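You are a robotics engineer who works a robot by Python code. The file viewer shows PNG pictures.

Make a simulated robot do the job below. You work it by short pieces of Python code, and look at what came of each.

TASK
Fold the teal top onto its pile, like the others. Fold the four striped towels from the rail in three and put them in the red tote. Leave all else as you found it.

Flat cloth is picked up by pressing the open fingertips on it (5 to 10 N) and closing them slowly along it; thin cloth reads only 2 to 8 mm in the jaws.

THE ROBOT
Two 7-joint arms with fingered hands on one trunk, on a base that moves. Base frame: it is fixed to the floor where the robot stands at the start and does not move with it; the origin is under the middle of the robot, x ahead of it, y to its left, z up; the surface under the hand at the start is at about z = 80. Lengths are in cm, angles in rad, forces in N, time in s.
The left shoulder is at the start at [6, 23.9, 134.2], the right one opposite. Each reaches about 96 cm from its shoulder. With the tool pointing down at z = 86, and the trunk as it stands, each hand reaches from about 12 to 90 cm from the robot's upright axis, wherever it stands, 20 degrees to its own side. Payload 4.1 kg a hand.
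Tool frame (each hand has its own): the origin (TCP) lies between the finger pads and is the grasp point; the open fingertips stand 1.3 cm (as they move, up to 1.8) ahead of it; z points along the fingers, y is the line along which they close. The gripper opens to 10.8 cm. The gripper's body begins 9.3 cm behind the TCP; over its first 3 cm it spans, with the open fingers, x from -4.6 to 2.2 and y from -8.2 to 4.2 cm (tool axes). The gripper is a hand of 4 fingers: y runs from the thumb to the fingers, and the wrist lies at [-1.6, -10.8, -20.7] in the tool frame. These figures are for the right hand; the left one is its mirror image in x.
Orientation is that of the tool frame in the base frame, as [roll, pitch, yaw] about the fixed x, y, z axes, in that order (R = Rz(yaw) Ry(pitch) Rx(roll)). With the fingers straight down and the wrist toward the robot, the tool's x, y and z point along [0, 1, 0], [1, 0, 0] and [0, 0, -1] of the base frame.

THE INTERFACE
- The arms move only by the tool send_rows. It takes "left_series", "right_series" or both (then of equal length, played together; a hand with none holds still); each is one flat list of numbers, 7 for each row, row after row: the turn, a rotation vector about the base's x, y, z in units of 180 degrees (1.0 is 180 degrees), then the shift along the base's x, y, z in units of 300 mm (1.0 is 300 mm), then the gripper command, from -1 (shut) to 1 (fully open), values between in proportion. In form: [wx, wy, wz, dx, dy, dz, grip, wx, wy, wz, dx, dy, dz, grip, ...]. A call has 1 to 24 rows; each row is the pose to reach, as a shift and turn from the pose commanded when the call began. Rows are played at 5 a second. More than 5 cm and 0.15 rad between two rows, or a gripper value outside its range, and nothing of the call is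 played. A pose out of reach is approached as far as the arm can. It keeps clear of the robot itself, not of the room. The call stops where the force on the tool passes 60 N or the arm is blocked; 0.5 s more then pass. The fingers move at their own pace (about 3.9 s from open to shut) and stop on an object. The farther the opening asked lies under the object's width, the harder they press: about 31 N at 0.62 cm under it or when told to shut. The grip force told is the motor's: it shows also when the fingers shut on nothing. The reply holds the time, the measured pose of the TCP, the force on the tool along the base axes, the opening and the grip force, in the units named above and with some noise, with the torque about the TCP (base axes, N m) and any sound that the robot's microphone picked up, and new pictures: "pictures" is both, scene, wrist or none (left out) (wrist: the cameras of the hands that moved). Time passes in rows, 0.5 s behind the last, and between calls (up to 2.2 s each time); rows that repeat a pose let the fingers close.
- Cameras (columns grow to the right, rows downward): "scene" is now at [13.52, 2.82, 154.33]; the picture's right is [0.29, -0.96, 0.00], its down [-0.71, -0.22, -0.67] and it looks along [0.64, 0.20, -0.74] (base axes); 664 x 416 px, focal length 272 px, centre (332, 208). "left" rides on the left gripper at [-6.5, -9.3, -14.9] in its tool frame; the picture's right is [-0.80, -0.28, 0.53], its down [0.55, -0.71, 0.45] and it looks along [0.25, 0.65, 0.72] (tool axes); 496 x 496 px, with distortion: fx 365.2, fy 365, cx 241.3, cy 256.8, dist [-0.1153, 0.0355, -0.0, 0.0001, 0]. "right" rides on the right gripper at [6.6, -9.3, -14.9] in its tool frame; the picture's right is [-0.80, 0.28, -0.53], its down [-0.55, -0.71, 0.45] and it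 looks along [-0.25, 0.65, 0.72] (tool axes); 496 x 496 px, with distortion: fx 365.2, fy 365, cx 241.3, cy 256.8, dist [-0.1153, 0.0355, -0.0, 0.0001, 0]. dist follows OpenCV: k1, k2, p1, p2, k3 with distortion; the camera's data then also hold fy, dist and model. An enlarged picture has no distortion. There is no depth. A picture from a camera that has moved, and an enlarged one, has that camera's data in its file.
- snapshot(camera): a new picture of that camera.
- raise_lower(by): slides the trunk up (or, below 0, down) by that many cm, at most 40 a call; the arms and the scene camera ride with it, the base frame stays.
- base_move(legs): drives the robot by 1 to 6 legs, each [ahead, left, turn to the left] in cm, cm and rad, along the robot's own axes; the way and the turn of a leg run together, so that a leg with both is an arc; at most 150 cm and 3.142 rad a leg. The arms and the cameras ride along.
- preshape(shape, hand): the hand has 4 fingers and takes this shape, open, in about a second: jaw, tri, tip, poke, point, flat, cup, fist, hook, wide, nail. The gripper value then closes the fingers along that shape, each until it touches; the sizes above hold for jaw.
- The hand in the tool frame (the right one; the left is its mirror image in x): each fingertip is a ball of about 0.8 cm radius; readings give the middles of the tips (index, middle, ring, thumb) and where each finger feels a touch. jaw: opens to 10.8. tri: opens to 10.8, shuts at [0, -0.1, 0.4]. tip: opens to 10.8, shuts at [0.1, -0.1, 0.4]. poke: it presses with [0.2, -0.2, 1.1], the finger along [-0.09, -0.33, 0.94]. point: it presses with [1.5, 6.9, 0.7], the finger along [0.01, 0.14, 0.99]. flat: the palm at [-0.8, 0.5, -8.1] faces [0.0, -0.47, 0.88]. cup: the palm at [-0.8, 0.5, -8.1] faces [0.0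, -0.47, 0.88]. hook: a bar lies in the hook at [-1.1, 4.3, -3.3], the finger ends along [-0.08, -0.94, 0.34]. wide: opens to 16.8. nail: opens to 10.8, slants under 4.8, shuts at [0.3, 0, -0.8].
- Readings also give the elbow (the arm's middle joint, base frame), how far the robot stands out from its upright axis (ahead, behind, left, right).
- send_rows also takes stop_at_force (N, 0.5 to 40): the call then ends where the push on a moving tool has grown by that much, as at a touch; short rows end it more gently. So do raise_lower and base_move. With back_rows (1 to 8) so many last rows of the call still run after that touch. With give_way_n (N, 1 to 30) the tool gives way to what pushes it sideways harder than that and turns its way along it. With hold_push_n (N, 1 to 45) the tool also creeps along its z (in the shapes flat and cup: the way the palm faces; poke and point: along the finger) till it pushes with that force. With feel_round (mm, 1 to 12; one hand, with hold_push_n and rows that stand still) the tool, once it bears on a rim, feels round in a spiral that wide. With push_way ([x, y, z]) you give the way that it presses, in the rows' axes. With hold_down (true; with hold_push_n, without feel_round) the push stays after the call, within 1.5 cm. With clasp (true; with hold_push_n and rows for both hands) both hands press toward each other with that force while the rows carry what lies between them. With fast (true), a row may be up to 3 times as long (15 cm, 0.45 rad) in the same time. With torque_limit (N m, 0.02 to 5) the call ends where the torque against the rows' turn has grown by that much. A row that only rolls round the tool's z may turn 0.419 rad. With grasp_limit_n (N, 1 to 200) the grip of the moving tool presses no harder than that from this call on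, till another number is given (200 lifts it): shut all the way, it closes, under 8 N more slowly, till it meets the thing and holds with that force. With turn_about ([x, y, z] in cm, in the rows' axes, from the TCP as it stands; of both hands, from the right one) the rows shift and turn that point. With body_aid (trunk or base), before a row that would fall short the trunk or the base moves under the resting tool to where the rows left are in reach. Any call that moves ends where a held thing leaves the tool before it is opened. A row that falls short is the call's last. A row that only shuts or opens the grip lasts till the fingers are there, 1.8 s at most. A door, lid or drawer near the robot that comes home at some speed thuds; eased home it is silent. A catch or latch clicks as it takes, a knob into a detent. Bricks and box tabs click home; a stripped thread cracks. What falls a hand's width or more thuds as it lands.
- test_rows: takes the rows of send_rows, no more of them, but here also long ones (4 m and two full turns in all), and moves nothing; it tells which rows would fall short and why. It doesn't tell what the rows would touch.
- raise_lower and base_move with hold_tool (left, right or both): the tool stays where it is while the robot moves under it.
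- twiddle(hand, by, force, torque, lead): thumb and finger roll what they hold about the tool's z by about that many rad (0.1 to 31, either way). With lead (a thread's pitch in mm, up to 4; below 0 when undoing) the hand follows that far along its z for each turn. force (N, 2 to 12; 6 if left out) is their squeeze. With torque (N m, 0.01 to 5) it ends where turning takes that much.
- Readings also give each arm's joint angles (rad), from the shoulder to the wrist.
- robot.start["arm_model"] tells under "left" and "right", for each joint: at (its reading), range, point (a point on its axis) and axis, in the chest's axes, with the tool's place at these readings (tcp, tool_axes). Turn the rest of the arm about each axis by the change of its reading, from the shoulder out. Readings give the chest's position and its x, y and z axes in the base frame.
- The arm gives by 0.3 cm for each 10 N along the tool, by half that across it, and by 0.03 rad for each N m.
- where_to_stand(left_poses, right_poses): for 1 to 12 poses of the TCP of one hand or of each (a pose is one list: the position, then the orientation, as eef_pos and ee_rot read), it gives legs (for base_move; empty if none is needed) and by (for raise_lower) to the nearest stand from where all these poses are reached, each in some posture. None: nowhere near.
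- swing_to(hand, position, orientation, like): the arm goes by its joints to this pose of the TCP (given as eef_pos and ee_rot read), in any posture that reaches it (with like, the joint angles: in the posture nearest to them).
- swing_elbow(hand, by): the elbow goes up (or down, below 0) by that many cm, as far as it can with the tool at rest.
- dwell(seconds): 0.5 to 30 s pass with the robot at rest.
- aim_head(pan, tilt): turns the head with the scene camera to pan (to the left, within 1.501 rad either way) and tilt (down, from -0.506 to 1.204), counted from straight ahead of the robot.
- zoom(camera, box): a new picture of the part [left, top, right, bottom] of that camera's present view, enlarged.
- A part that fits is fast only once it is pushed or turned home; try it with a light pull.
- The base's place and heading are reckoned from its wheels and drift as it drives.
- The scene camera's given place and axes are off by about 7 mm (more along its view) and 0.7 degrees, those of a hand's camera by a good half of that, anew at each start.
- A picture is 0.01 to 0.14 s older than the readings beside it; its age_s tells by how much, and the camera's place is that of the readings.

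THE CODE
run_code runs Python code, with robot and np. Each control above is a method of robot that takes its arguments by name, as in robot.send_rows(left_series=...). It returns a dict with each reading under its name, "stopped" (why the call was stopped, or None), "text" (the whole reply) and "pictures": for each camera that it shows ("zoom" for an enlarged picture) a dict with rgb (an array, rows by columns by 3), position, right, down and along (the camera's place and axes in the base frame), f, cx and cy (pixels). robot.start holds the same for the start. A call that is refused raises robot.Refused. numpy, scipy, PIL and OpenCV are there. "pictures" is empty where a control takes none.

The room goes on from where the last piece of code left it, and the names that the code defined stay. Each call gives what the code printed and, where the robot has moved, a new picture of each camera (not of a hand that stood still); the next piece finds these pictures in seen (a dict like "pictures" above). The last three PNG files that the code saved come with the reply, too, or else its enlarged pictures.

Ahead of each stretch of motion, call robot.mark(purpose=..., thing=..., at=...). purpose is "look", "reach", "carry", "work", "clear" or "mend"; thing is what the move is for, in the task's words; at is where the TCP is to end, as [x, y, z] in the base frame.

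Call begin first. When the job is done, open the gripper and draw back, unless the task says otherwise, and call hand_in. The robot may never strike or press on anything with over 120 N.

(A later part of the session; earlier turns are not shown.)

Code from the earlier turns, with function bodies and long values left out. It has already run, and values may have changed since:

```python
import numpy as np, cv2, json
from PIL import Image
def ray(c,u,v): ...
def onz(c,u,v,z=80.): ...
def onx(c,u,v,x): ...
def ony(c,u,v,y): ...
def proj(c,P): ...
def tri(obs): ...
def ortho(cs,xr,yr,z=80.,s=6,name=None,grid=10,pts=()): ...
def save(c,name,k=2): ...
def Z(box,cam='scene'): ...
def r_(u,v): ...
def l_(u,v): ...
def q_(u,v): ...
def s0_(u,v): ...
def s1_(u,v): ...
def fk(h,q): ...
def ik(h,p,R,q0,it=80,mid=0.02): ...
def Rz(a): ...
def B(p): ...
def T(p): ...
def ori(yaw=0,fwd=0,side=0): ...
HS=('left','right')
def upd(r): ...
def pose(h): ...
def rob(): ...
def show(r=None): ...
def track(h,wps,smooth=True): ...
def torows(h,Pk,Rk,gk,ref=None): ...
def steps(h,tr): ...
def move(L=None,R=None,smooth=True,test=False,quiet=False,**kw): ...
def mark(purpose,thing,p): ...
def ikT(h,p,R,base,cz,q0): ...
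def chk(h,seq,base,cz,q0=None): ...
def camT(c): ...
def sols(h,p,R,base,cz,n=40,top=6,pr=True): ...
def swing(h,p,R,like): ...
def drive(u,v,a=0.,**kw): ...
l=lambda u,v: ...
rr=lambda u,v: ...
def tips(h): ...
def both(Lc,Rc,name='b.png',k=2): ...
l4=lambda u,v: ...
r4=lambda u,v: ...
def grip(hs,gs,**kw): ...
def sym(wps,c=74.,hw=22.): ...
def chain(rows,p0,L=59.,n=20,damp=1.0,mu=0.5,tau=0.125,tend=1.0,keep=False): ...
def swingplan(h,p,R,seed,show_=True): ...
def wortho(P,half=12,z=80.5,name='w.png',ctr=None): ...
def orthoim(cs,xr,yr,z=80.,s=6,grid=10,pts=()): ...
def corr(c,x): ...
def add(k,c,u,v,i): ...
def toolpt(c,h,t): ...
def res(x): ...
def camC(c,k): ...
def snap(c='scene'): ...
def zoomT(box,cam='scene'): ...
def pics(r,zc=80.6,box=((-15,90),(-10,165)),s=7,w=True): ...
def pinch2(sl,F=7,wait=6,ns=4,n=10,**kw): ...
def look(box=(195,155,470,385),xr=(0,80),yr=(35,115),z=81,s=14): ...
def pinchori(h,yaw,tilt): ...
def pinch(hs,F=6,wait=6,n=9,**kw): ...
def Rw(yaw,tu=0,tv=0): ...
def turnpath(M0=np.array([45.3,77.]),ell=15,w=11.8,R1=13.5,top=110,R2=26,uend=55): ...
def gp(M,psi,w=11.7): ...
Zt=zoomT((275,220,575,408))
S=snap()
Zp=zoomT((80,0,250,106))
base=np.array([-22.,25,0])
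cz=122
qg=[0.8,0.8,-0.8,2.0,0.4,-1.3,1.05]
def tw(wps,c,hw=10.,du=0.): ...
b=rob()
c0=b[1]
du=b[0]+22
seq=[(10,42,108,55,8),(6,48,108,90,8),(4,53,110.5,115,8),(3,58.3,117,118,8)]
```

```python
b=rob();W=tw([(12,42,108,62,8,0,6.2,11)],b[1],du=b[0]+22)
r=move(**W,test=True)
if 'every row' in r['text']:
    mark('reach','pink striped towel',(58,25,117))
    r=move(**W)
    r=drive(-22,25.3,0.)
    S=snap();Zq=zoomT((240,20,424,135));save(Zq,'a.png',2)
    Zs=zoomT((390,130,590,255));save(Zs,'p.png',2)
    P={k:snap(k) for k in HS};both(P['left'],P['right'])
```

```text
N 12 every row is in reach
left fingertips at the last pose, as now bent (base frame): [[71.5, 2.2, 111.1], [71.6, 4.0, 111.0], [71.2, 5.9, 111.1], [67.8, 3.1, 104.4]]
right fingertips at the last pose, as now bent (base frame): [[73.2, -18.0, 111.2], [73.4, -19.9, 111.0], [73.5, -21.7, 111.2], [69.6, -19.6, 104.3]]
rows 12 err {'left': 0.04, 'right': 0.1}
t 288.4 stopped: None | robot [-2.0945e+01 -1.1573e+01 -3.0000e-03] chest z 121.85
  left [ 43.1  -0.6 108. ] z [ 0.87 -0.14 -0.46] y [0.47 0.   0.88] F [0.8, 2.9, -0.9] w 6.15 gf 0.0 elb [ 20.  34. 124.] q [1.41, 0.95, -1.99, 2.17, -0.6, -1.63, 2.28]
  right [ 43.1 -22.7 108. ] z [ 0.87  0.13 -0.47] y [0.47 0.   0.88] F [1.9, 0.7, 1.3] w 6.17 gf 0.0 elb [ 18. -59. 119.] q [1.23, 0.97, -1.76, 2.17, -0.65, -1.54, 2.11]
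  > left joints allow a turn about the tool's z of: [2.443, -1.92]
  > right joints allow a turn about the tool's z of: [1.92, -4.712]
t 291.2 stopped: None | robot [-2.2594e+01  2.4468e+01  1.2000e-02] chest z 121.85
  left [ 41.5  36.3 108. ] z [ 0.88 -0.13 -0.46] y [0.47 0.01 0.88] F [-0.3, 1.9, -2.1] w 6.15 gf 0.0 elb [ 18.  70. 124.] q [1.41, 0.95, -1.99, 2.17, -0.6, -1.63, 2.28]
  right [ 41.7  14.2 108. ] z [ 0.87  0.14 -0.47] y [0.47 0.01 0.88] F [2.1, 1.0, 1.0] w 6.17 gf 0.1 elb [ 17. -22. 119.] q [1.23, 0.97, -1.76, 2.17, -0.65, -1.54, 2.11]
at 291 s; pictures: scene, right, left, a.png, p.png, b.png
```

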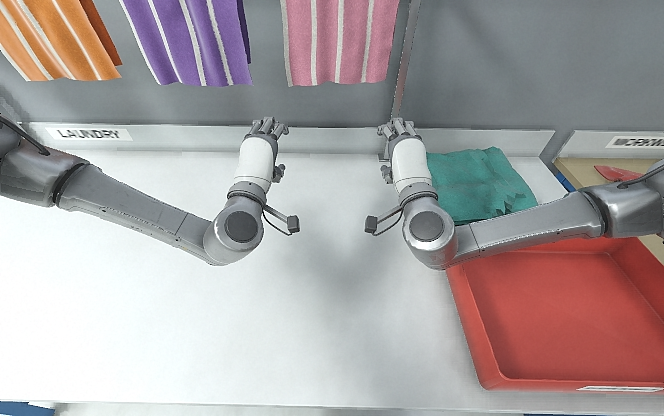

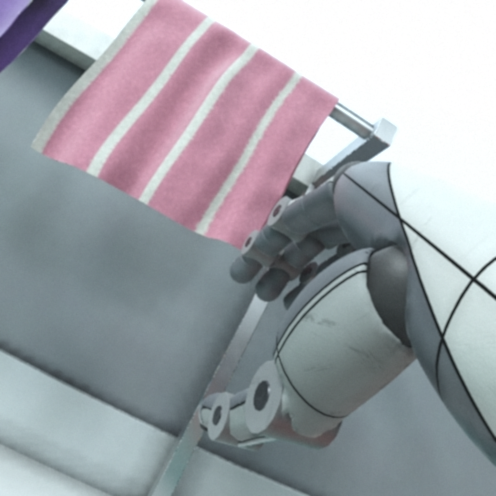

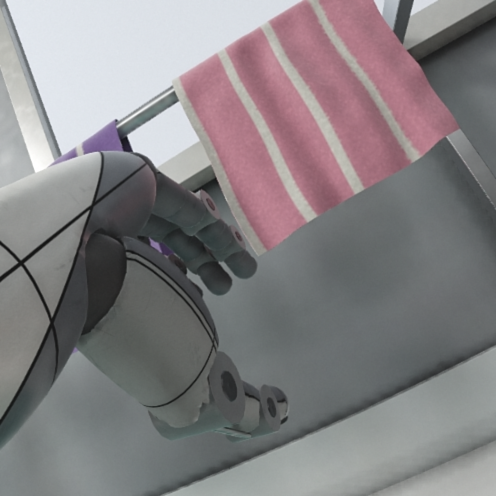

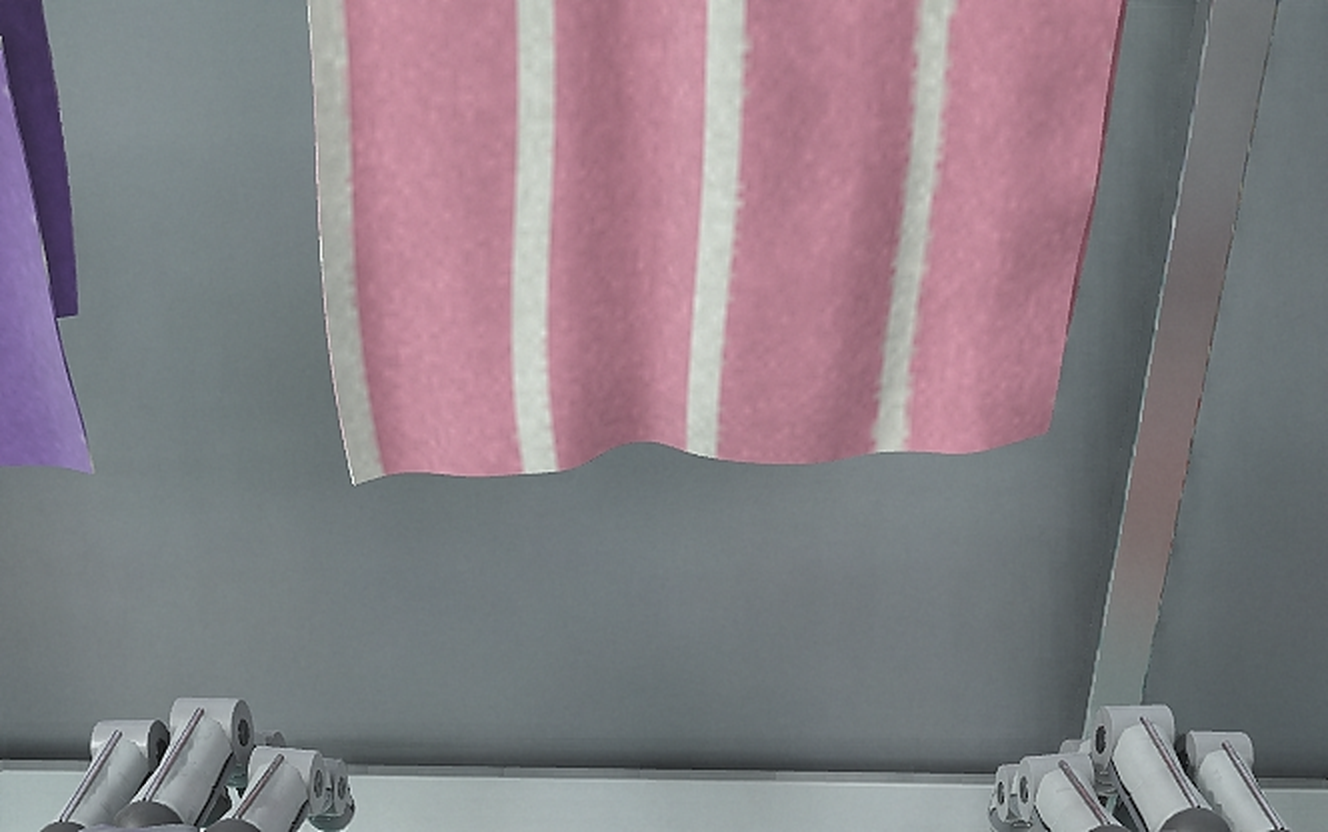

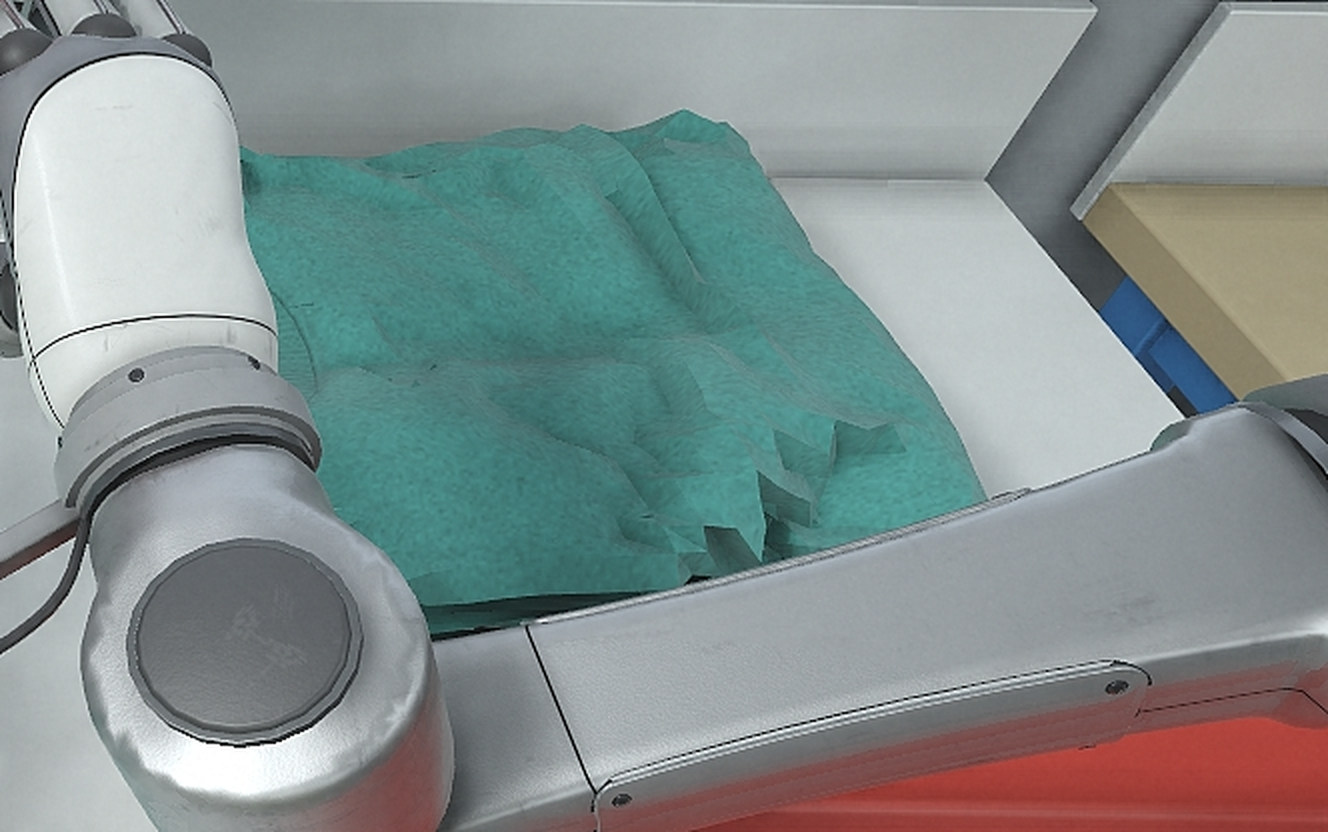

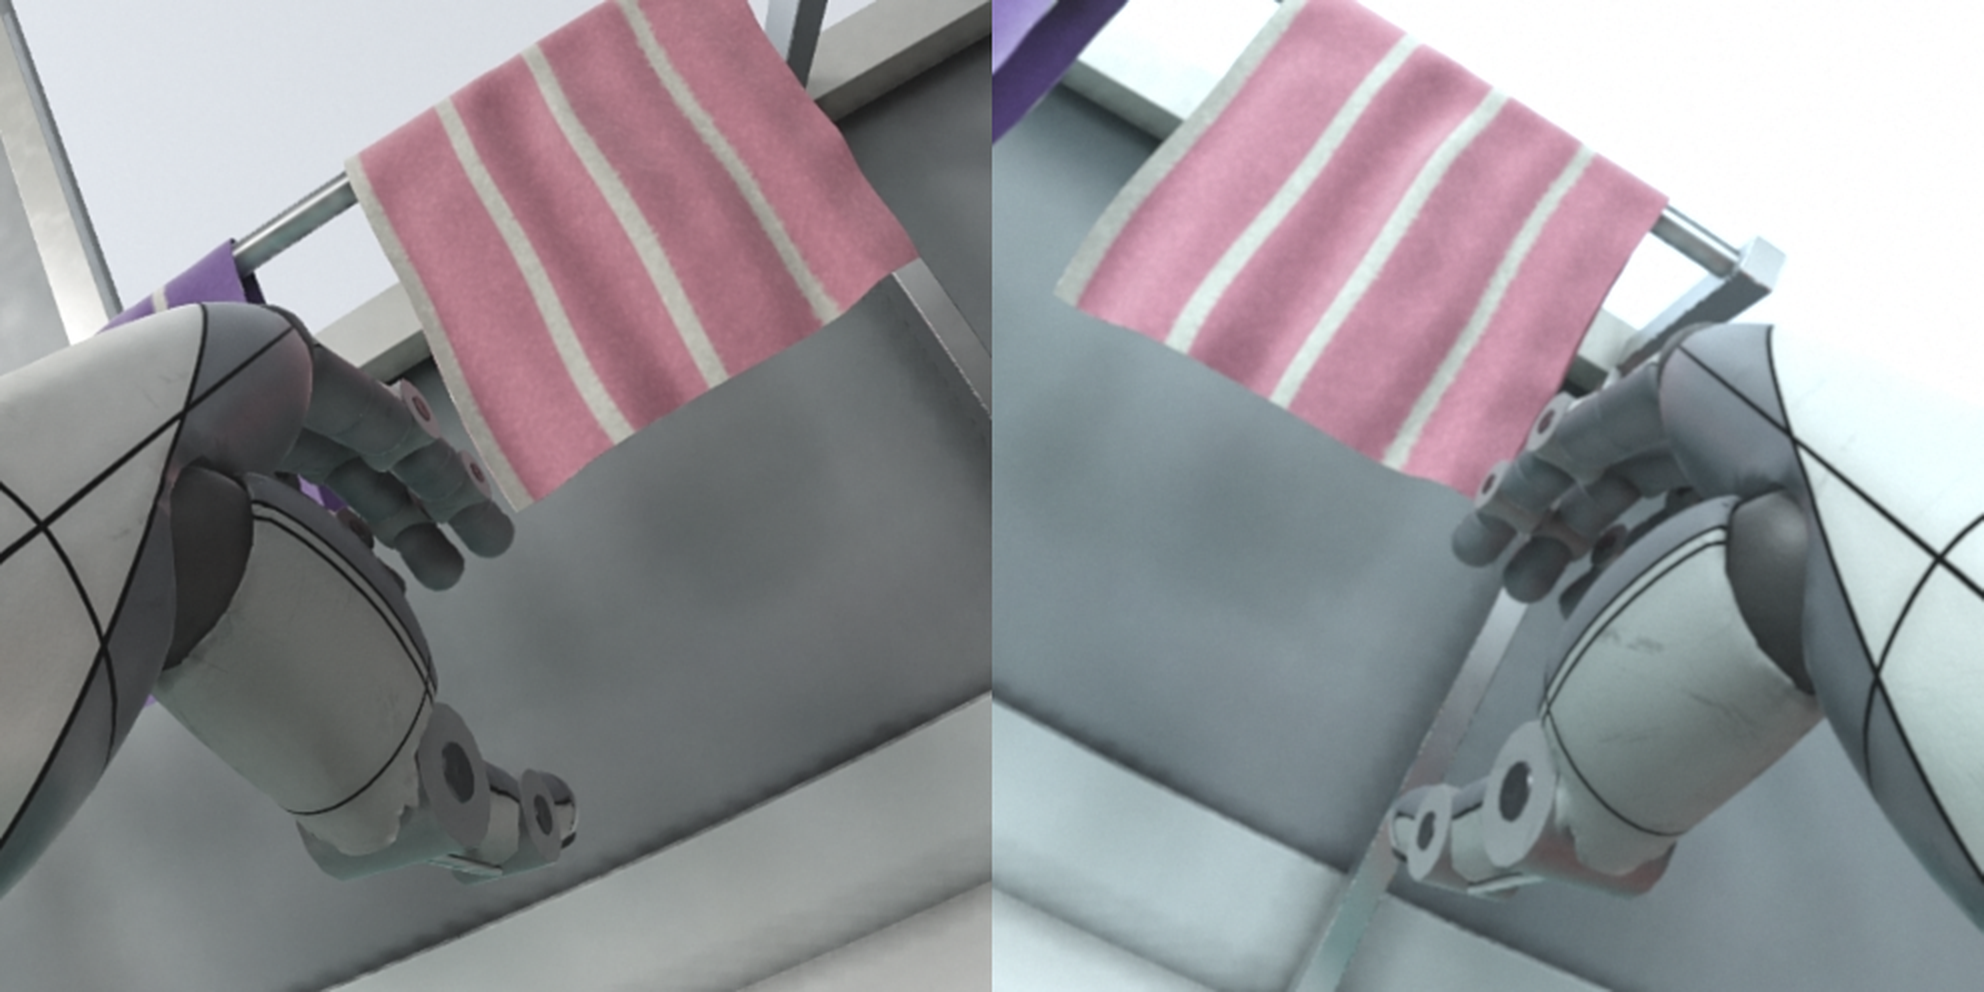

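```python
Lc,Rc=P['left'],P['right']
def o3(z=None,l=None,r=None,Zc=None):
    ob=[]
    if z: ob.append((Zc,z[0]/2,z[1]/2))
    if l: ob.append((Lc,l[0]/2,l[1]/2))
    if r: ob.append((Rc,r[0]/2-496,r[1]/2))
    return tri(ob)
print('Lcorner',o3((354,485),(517,513),(1055,292),Zq))
print('Rcorner',o3((1050,432),(919,256),None,Zq))
print('s1',o3((541,472),(622,440),(1178,347),Zq))
print('s2',o3((703,456),(717,385),(1280,403),Zq))
print('s3',o3((889,452),(830,318),(1393,467),Zq))
print('topL',o3(None,(345,160),(1290,-10),Zq))
print('top s1',o3(None,(443,102),(1412,35),Zq),'top s2',o3(None,(530,50),(1500,93),Zq))
print(tri([(Zq,354/2,485/2),(Zp,399/2,693/2)]),tri([(Zq,1050/2,432/2),(Zp,1146/2,631/2)]))
```

```text
Lcorner (array([ 58.51,  36.32, 114.47]), [0.06, 0.05, 0.03])
Rcorner (array([ 59.37,  13.15, 116.17]), [0.11, 0.11])
s1 (array([ 58.37,  30.04, 115.09]), [0.05, 0.02, 0.07])
s2 (array([ 59.15,  24.67, 115.37]), [0.03, 0.02, 0.05])
s3 (array([ 59.29,  18.38, 115.51]), [0.13, 0.07, 0.1])
topL (array([ 55.69,  35.18, 134.32]), [0.76, 0.76])
top s1 (array([ 57.48,  29.17, 136.49]), [0.07, 0.07]) top s2 (array([ 58.02,  23.58, 136.78]), [0.09, 0.09])
(array([ 58.21,  36.33, 114.57]), [0.02, 0.02]) (array([ 58.79,  13.34, 116.42]), [0.04, 0.04])
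at 291 s; pictures: none, as the robot has not moved
```

```python
def hemw(gL,gR,offs):
    L=[];R=[]
    for n,du,dz,fwd,g in offs:
        L.append((n,np.array(gL)+[du,0,dz],ori(0,fwd,-8),g));R.append((n,np.array(gR)+[du,0,dz],ori(0,fwd,8),g))
    return dict(L=L,R=R)
gL=(59.0,34.5,116.9);gR=(59.9,15.0,118.0)
W=hemw(gL,gR,[(5,-11,-7.5,92,None),(5,-4,-4.5,118,None)])
r=move(**W,test=True)
if 'every row' in r['text']:
    r=move(**W,pictures='both');P=pics(r,box=None);print([tips(h).round(1) for h in HS])
```

```text
N 10 every row is in reach
left fingertips at the last pose, as now bent (base frame): [[77.0, 37.8, 115.9], [77.0, 39.6, 116.1], [76.6, 41.4, 116.0], [80.4, 39.3, 109.1]]
right fingertips at the last pose, as now bent (base frame): [[79.2, 20.2, 117.1], [79.6, 18.3, 117.1], [79.6, 16.5, 117.2], [83.0, 19.2, 110.2]]
rows 10 err {'left': 0.1, 'right': 0.14}
t 294.2 stopped: None | robot [-2.2595e+01  2.4458e+01  1.2000e-02] chest z 121.85
  left [ 55.   34.4 112.3] z [ 0.88 -0.14  0.46] y [-0.46 -0.    0.89] F [1.8, 3.8, -4.4] w 6.15 gf 0.1 elb [ 21.  58. 111.] q [1.2, 0.54, -1.73, 0.96, -1.32, -1.75, 2.67]
  right [ 56.   14.9 113.5] z [0.87 0.14 0.46] y [-0.47 -0.01  0.88] F [2.4, 0.5, 0.4] w 6.17 gf 0.1 elb [ 22.  -9. 112.] q [1.22, 0.56, -1.76, 0.96, -1.27, -1.76, 2.68]
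  > left joints allow a turn about the tool's z of: [4.712, -0.349]
  > right joints allow a turn about the tool's z of: [0.349, -4.887]
[array([[ 53.6,  33.6, 115.9],
       [ 53.8,  35.4, 116.1],
       [ 53.5,  37.1, 116.1],
       [ 57.1,  34.7, 109.1]]), array([[ 54.5,  15.9, 117. ],
       [ 54.7,  14. , 117.1],
       [ 54.6,  12.1, 117.1],
       [ 58.2,  14.6, 110.1]])]
at 294 s; pictures: scene, right, left, b.png
```

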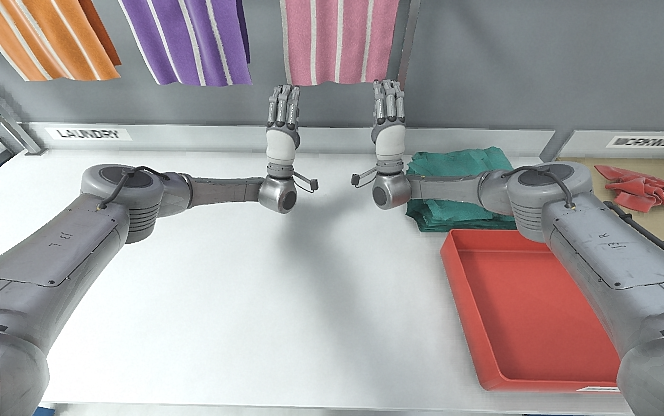

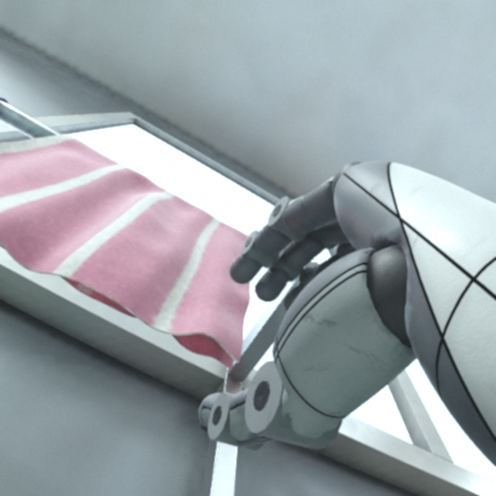

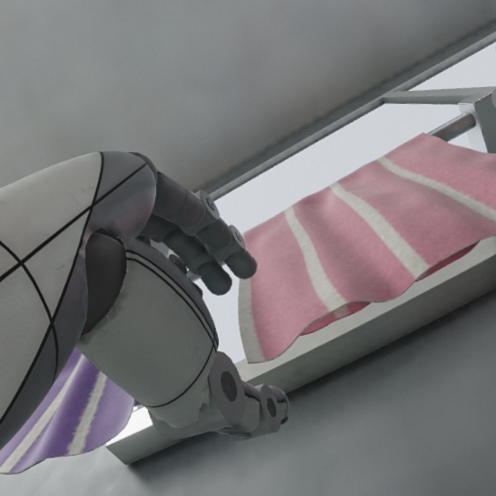

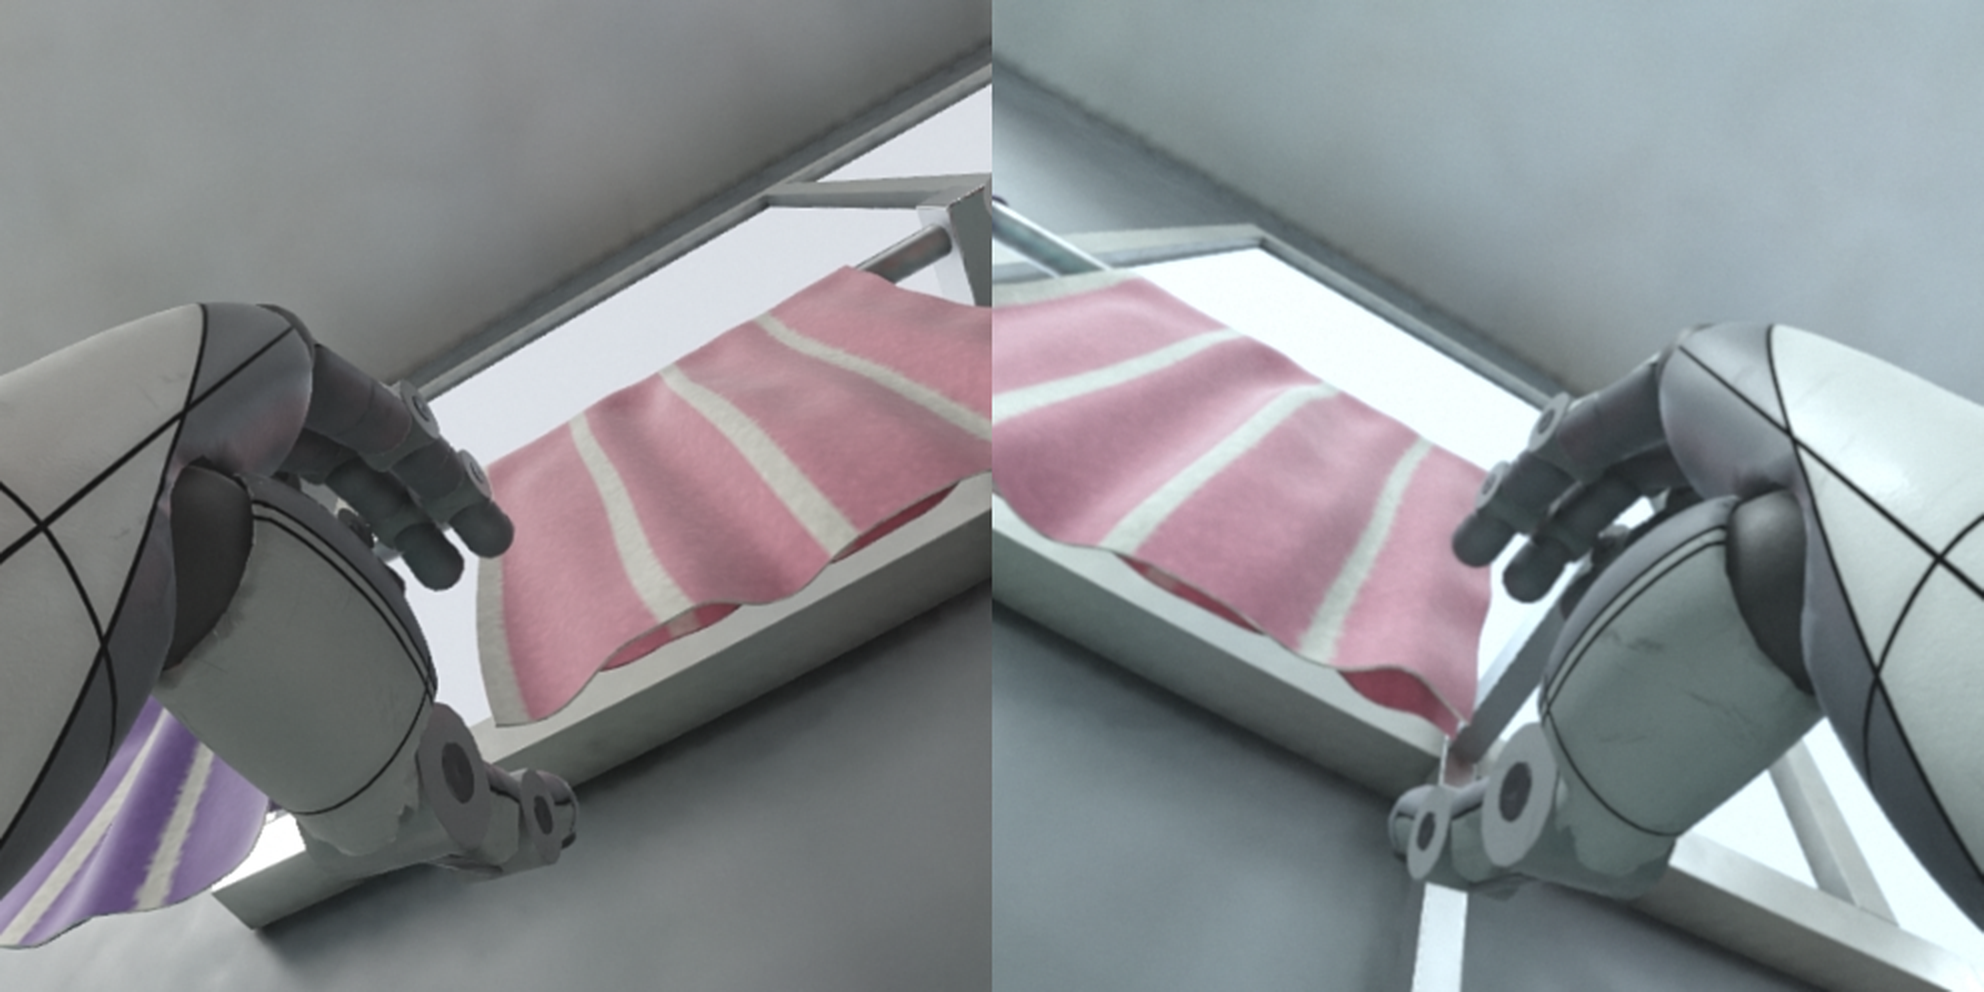

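```python
L0,R0c=Lc,Rc;Lc,Rc=P['left'],P['right']
print('back R corner',tri([(Zp,1165/2,546/2),(Rc,1452/2-496,738/2)]))
print('front R corner',tri([(Zq,1050/2,432/2),(Rc,1472/2-496,728/2),(L0,919/2,256/2)]))
print('front L corner',tri([(Zq,354/2,485/2),(Lc,497/2,727/2),(R0c,1055/2-496,292/2)]))
for px in [(530,722),(560,708),(580,690)]: print('L',onz(Lc,px[0]/2,px[1]/2,114.7).round(1))
for px in [(1440,700),(1420,678),(1390,668),(1340,670)]: print('R',onz(Rc,px[0]/2-496,px[1]/2,115.9).round(1))
for px in [(1430,722),(1390,708),(1355,685)]: print('Rback',onz(Rc,px[0]/2-496,px[1]/2,118.3).round(1))
```

```text
back R corner (array([ 61.51,  12.96, 117.75]), [0.17, 0.17])
front R corner (array([ 59.61,  13.06, 116.13]), [0.14, 0.07, 0.13])
front L corner (array([ 58.56,  36.32, 114.48]), [0.08, 0.07, 0.03])
L [ 59.1  35.4 114.7]
L [ 59.2  34.4 114.7]
L [ 58.9  33.5 114.7]
R [ 59.1  14.4 115.9]
R [ 58.7  15.3 115.9]
R [ 58.9  16.2 115.9]
R [ 59.8  17.5 115.9]
Rback [ 61.8  13.6 118.3]
Rback [ 62.   15.  118.3]
Rback [ 61.8  16.5 118.3]
at 294 s; pictures: none, as the robot has not moved
```

```python
gL=(59.6,34.4,116.8);gR=(59.3,15.0,118.0)
W=hemw(gL,gR,[(3,-0.3,-1.2,118,5.6),(4,0,0,118,3.6),(8,0,0,118,0),(2,0,0,118,0)])
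r=move(**W,pictures='both');P=pics(r,box=None);print([tips(h).round(1) for h in HS])
Za=zoomT((240,20,424,135));save(Za,'a.png',2)
```

```text
rows 17 err {'left': 0.02, 'right': 0.06}
t 300.6 stopped: None | robot [-2.2595e+01  2.4458e+01  1.2000e-02] chest z 121.85
  left [ 59.6  34.4 116.8] z [ 0.87 -0.14  0.47] y [-0.48  0.    0.88] F [1.4, 2.2, -5.0] w 0.48 gf 31.0 elb [ 22.  56. 113.] q [1.26, 0.49, -1.69, 0.8, -1.29, -1.66, 2.77]
  right [ 59.3  15.  118. ] z [0.87 0.14 0.46] y [-0.47  0.    0.88] F [0.4, 0.1, -0.8] w 0.05 gf 31.2 elb [ 23.  -8. 115.] q [1.28, 0.56, -1.73, 0.89, -1.25, -1.67, 2.72]
  > left_mean force: [1.32, 2.61, -5.1]
  > right_mean force: [0.48, -0.21, -0.65]
  > left joints allow a turn about the tool's z of: [5.934, -0.349]
  > right joints allow a turn about the tool's z of: [0.349, -5.236]
[array([[ 59.3,  34.3, 118. ],
       [ 59.6,  35.5, 117.4],
       [ 59.6,  37.2, 117.5],
       [ 59.7,  34.2, 116.7]]), array([[ 59.2,  16. , 119. ],
       [ 59.3,  14. , 118.6],
       [ 59.4,  12.2, 118.5],
       [ 58.9,  15.4, 118.2]])]
at 301 s; pictures: scene, right, left, b.png, a.png
```

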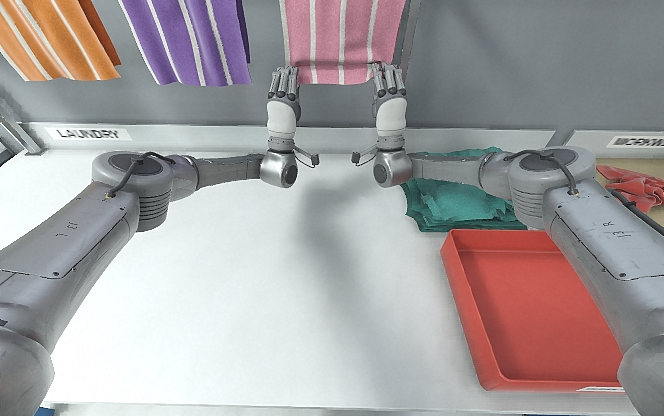

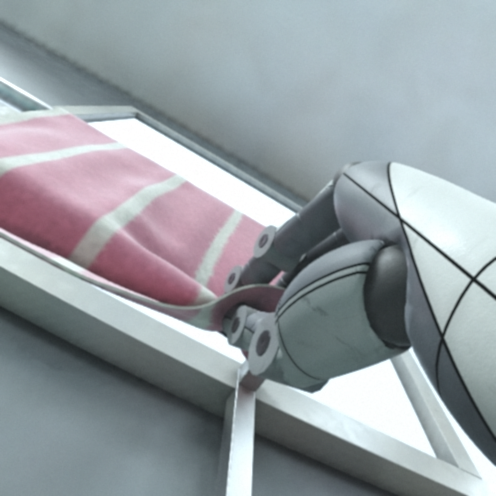

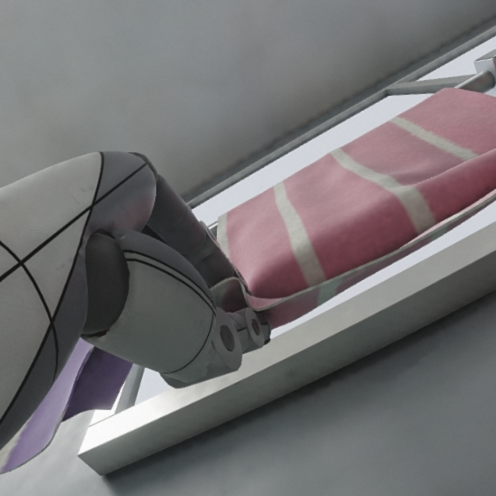

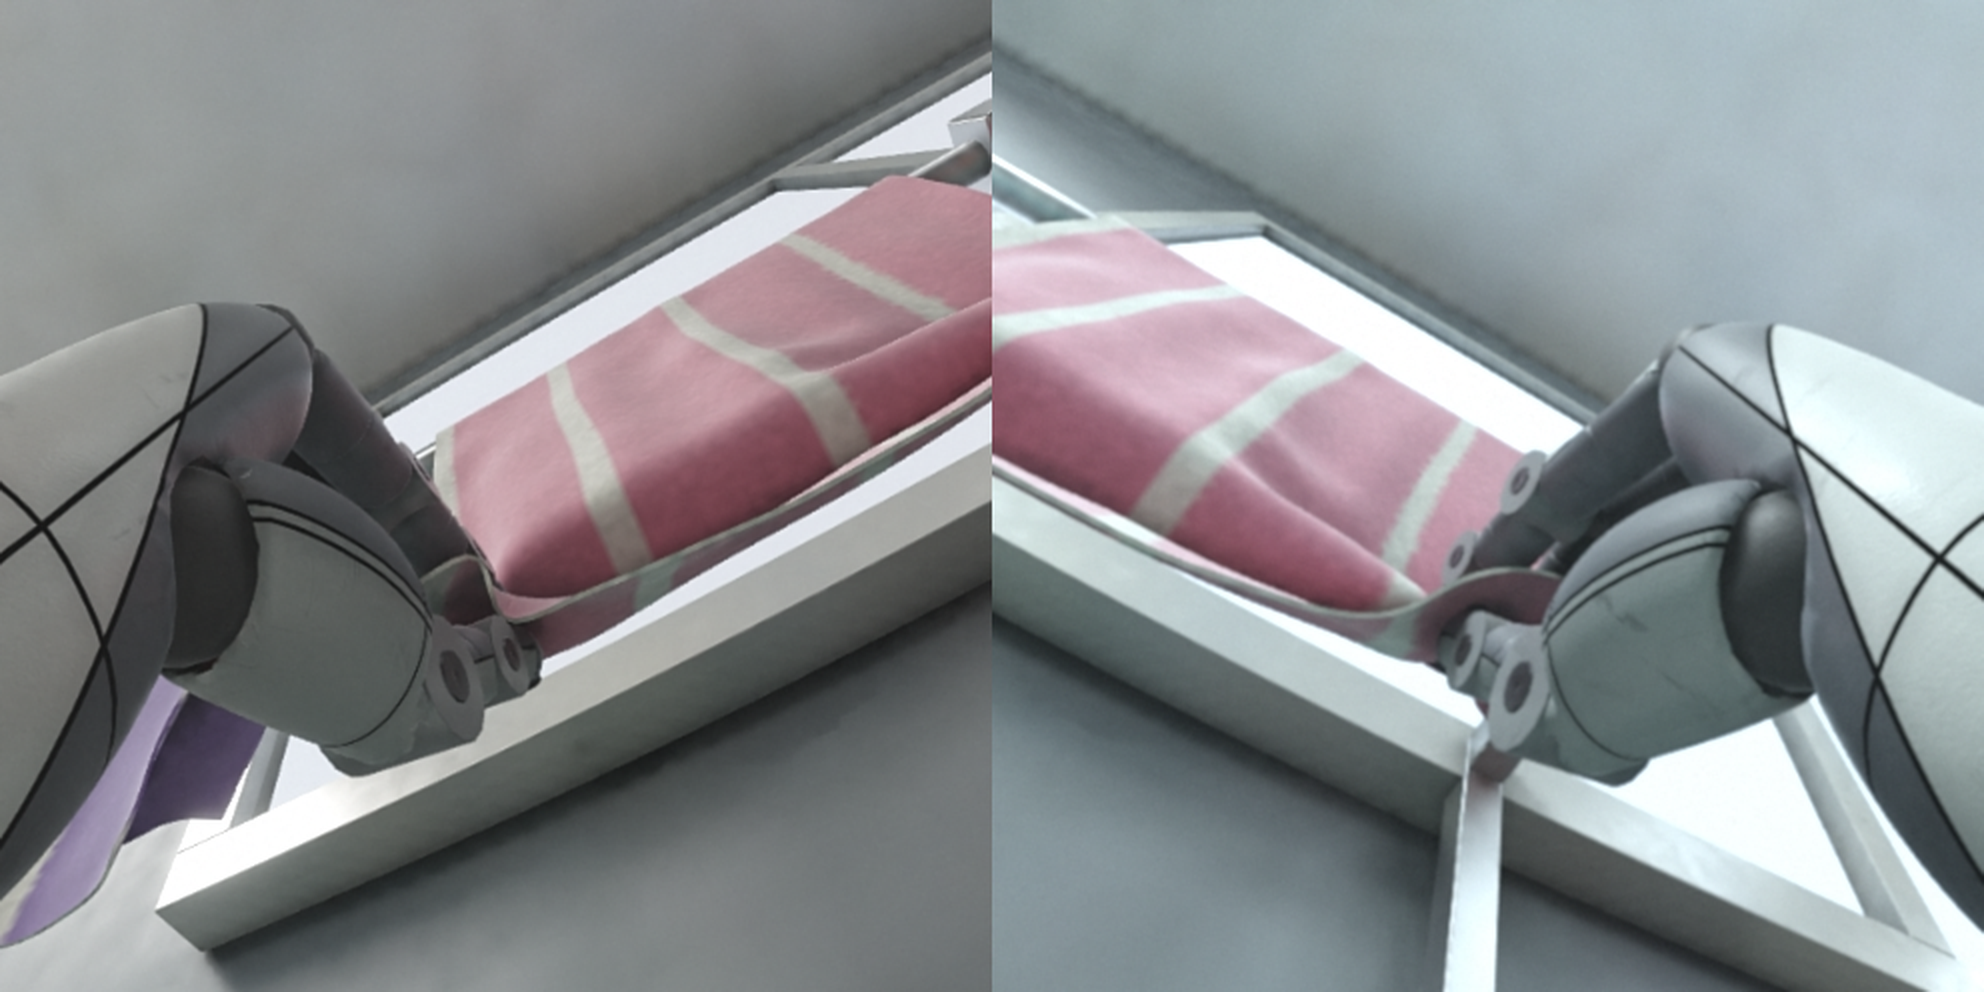

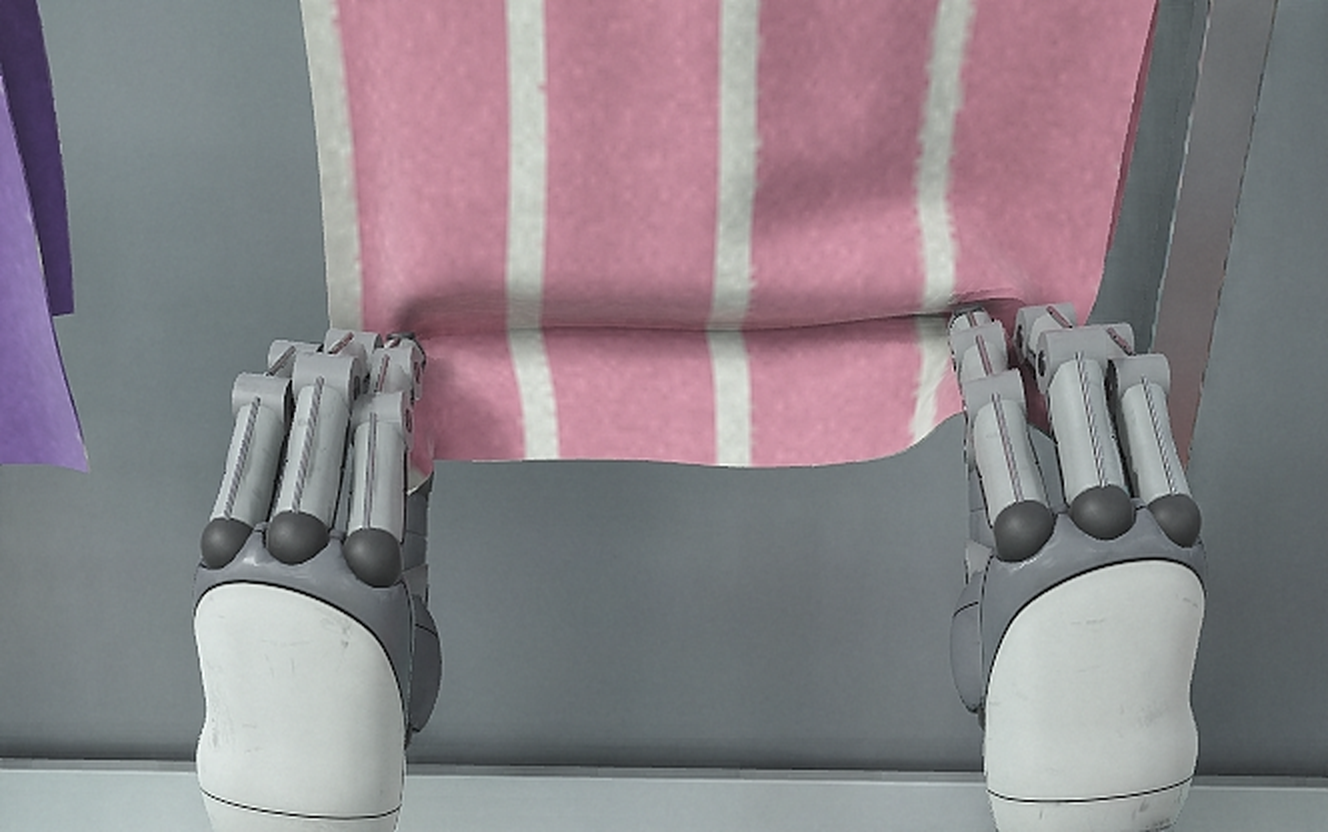

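```python
mark('carry','pink striped towel',(18,24.7,134))
r=drive(-41,24.6,0.)
print([pose(h)[0].round(1) for h in HS])
W=tw([(5,31,127,102,8),(5,23,133,88,8)],24.7,hw=9.75)
W2=tw([(5,31,127,102,8),(5,23,133,88,8),(4,17,134,78,8)],24.7,hw=9.75)
r=move(**W2,test=True)
if 'every row' in r['text']:
    r=move(**W2,pictures='both');P=pics(r,box=None)
```

```text
t 303.1 stopped: None | robot [-4.0685e+01  2.4823e+01 -1.0000e-03] chest z 121.85
  left [ 41.3  33.6 116.8] z [ 0.87 -0.15  0.47] y [-0.47  0.01  0.88] F [2.0, 3.3, -2.7] w 0.48 gf 30.8 elb [  4.  56. 113.] q [1.26, 0.49, -1.69, 0.8, -1.29, -1.66, 2.77]
  right [ 40.8  14.2 117.9] z [0.88 0.13 0.46] y [-0.47  0.01  0.88] F [0.7, -0.4, -0.3] w 0.03 gf 31.0 elb [  4.  -8. 115.] q [1.28, 0.56, -1.73, 0.89, -1.25, -1.67, 2.72]
[array([ 41.3,  33.6, 116.8]), array([ 40.8,  14.2, 117.9])]
N 14 every row is in reach
left fingertips at the last pose, as now bent (base frame): [[41.0, 35.5, 135.2], [40.7, 36.7, 134.5], [40.6, 38.5, 134.5], [40.4, 35.4, 133.9]]
right fingertips at the last pose, as now bent (base frame): [[42.5, 17.3, 135.2], [42.4, 15.2, 134.5], [42.5, 13.6, 134.2], [41.7, 16.6, 134.5]]
rows 14 err {'left': 0.16, 'right': 0.24}
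t 307.2 stopped: None | robot [-4.0675e+01  2.4822e+01 -1.0000e-03] chest z 121.87
  left [ 16.9  34.4 134.1] z [ 0.97 -0.14 -0.21] y [ 0.21 -0.    0.98] F [-0.3, 4.2, -3.8] w 0.44 gf 30.7 elb [ -3.  72. 130.] q [1.52, 1.09, -1.48, 2.46, -0.45, -1.66, 1.83]
  right [ 16.8  14.9 134.1] z [ 0.97  0.14 -0.21] y [0.21 0.   0.98] F [1.2, 0.0, -0.6] w 0.0 gf 31.2 elb [ -3. -23. 131.] q [1.55, 1.1, -1.52, 2.47, -0.45, -1.66, 1.85]
  > left joints allow a turn about the tool's z of: [2.094, -0.873]
  > right joints allow a turn about the tool's z of: [1.047, -2.094]
at 307 s; pictures: scene, right, left, b.png
```

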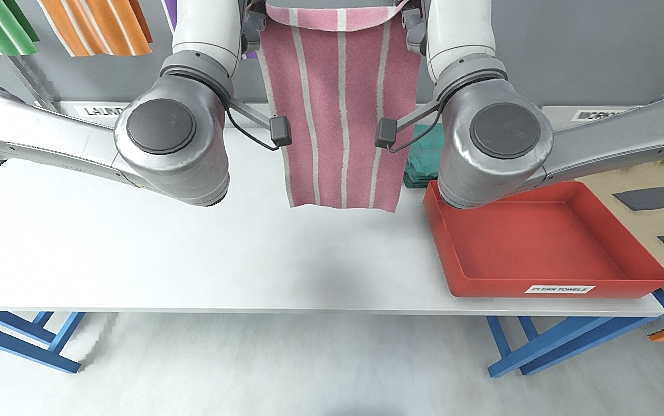

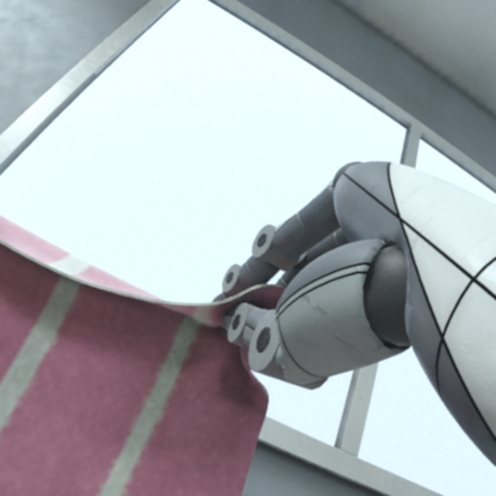

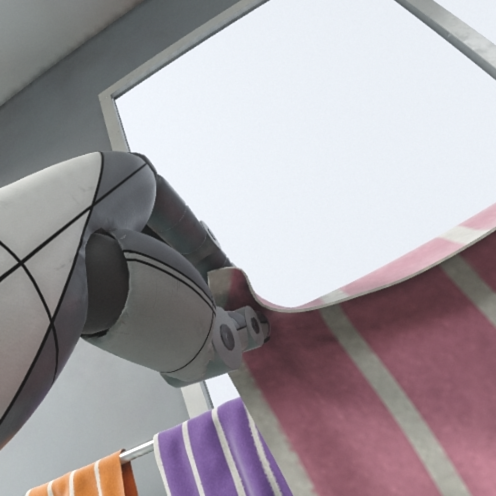

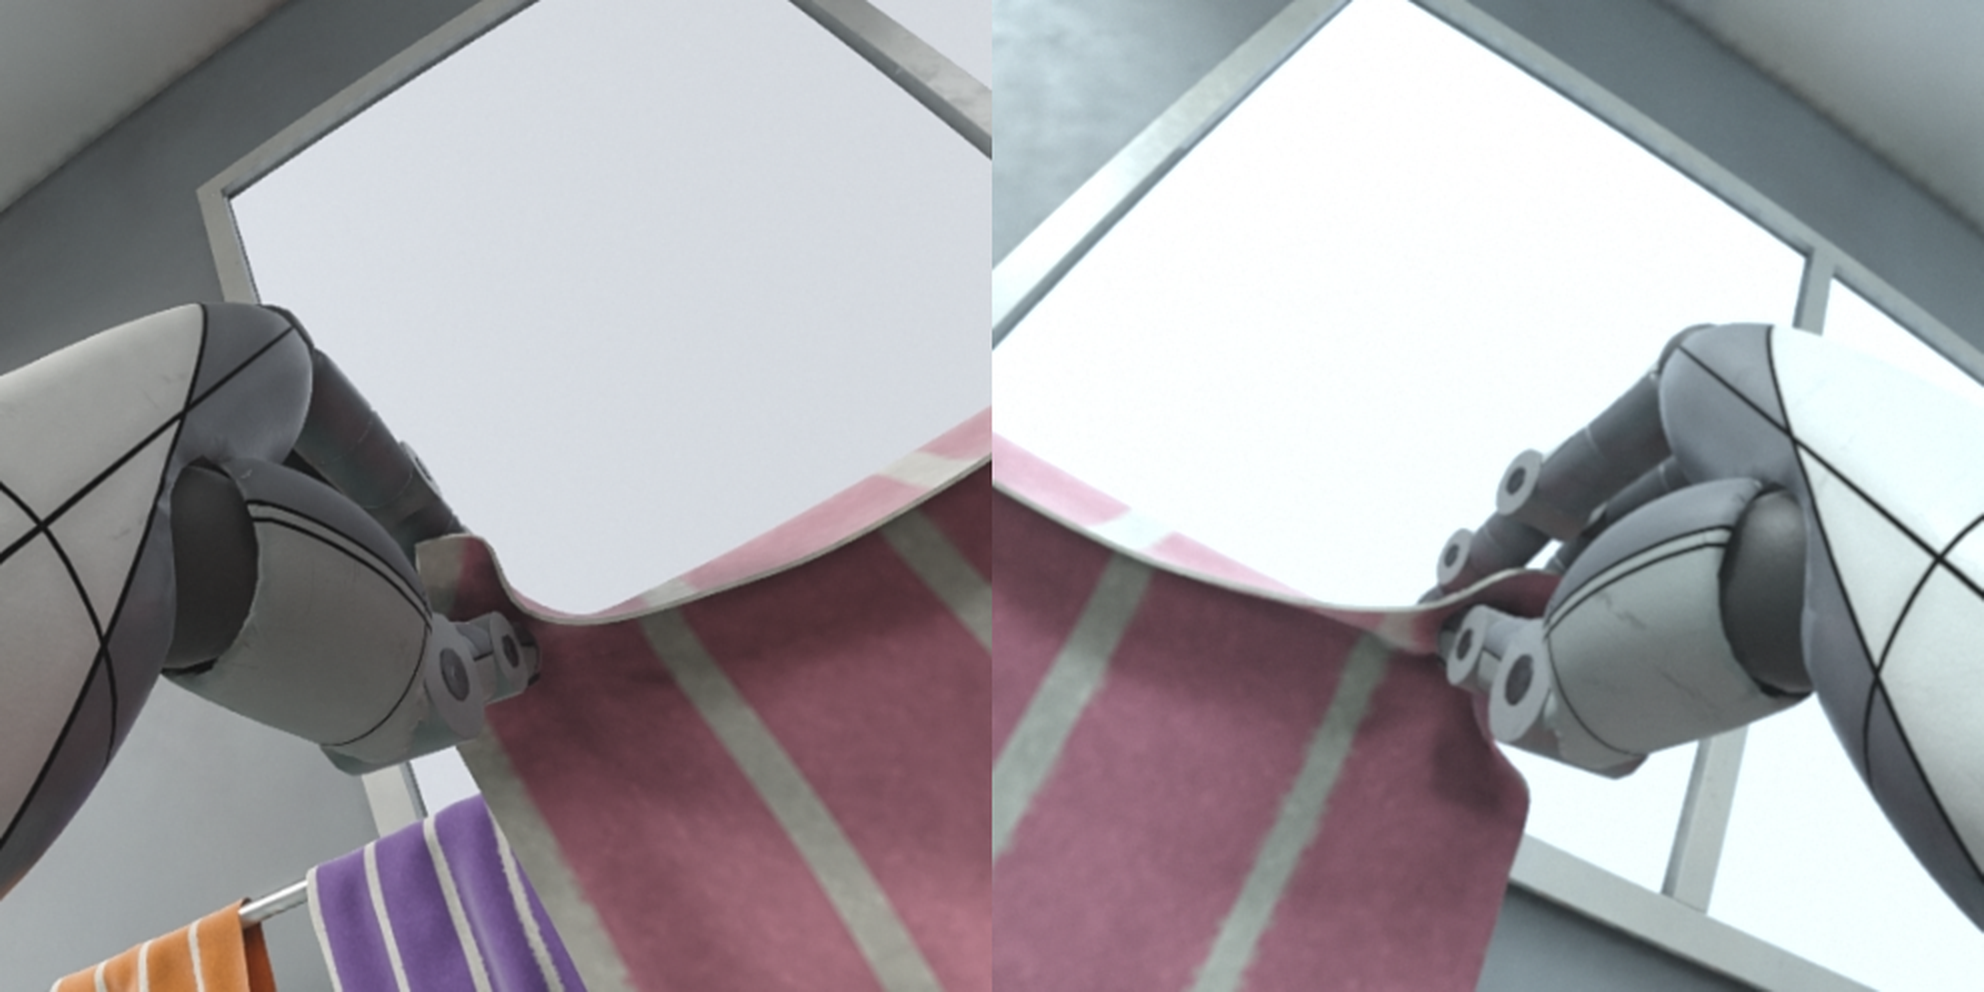

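```python
S=snap();save(S,'s.png',2)
Za=zoomT((250,150,450,275));save(Za,'a.png',2)
P={k:snap(k) for k in HS};both(P['left'],P['right'])
print(S['position'])
```

```text
[-26.26803381  24.8743424  142.24342375]
at 310 s; pictures: s.png, a.png, b.png
```

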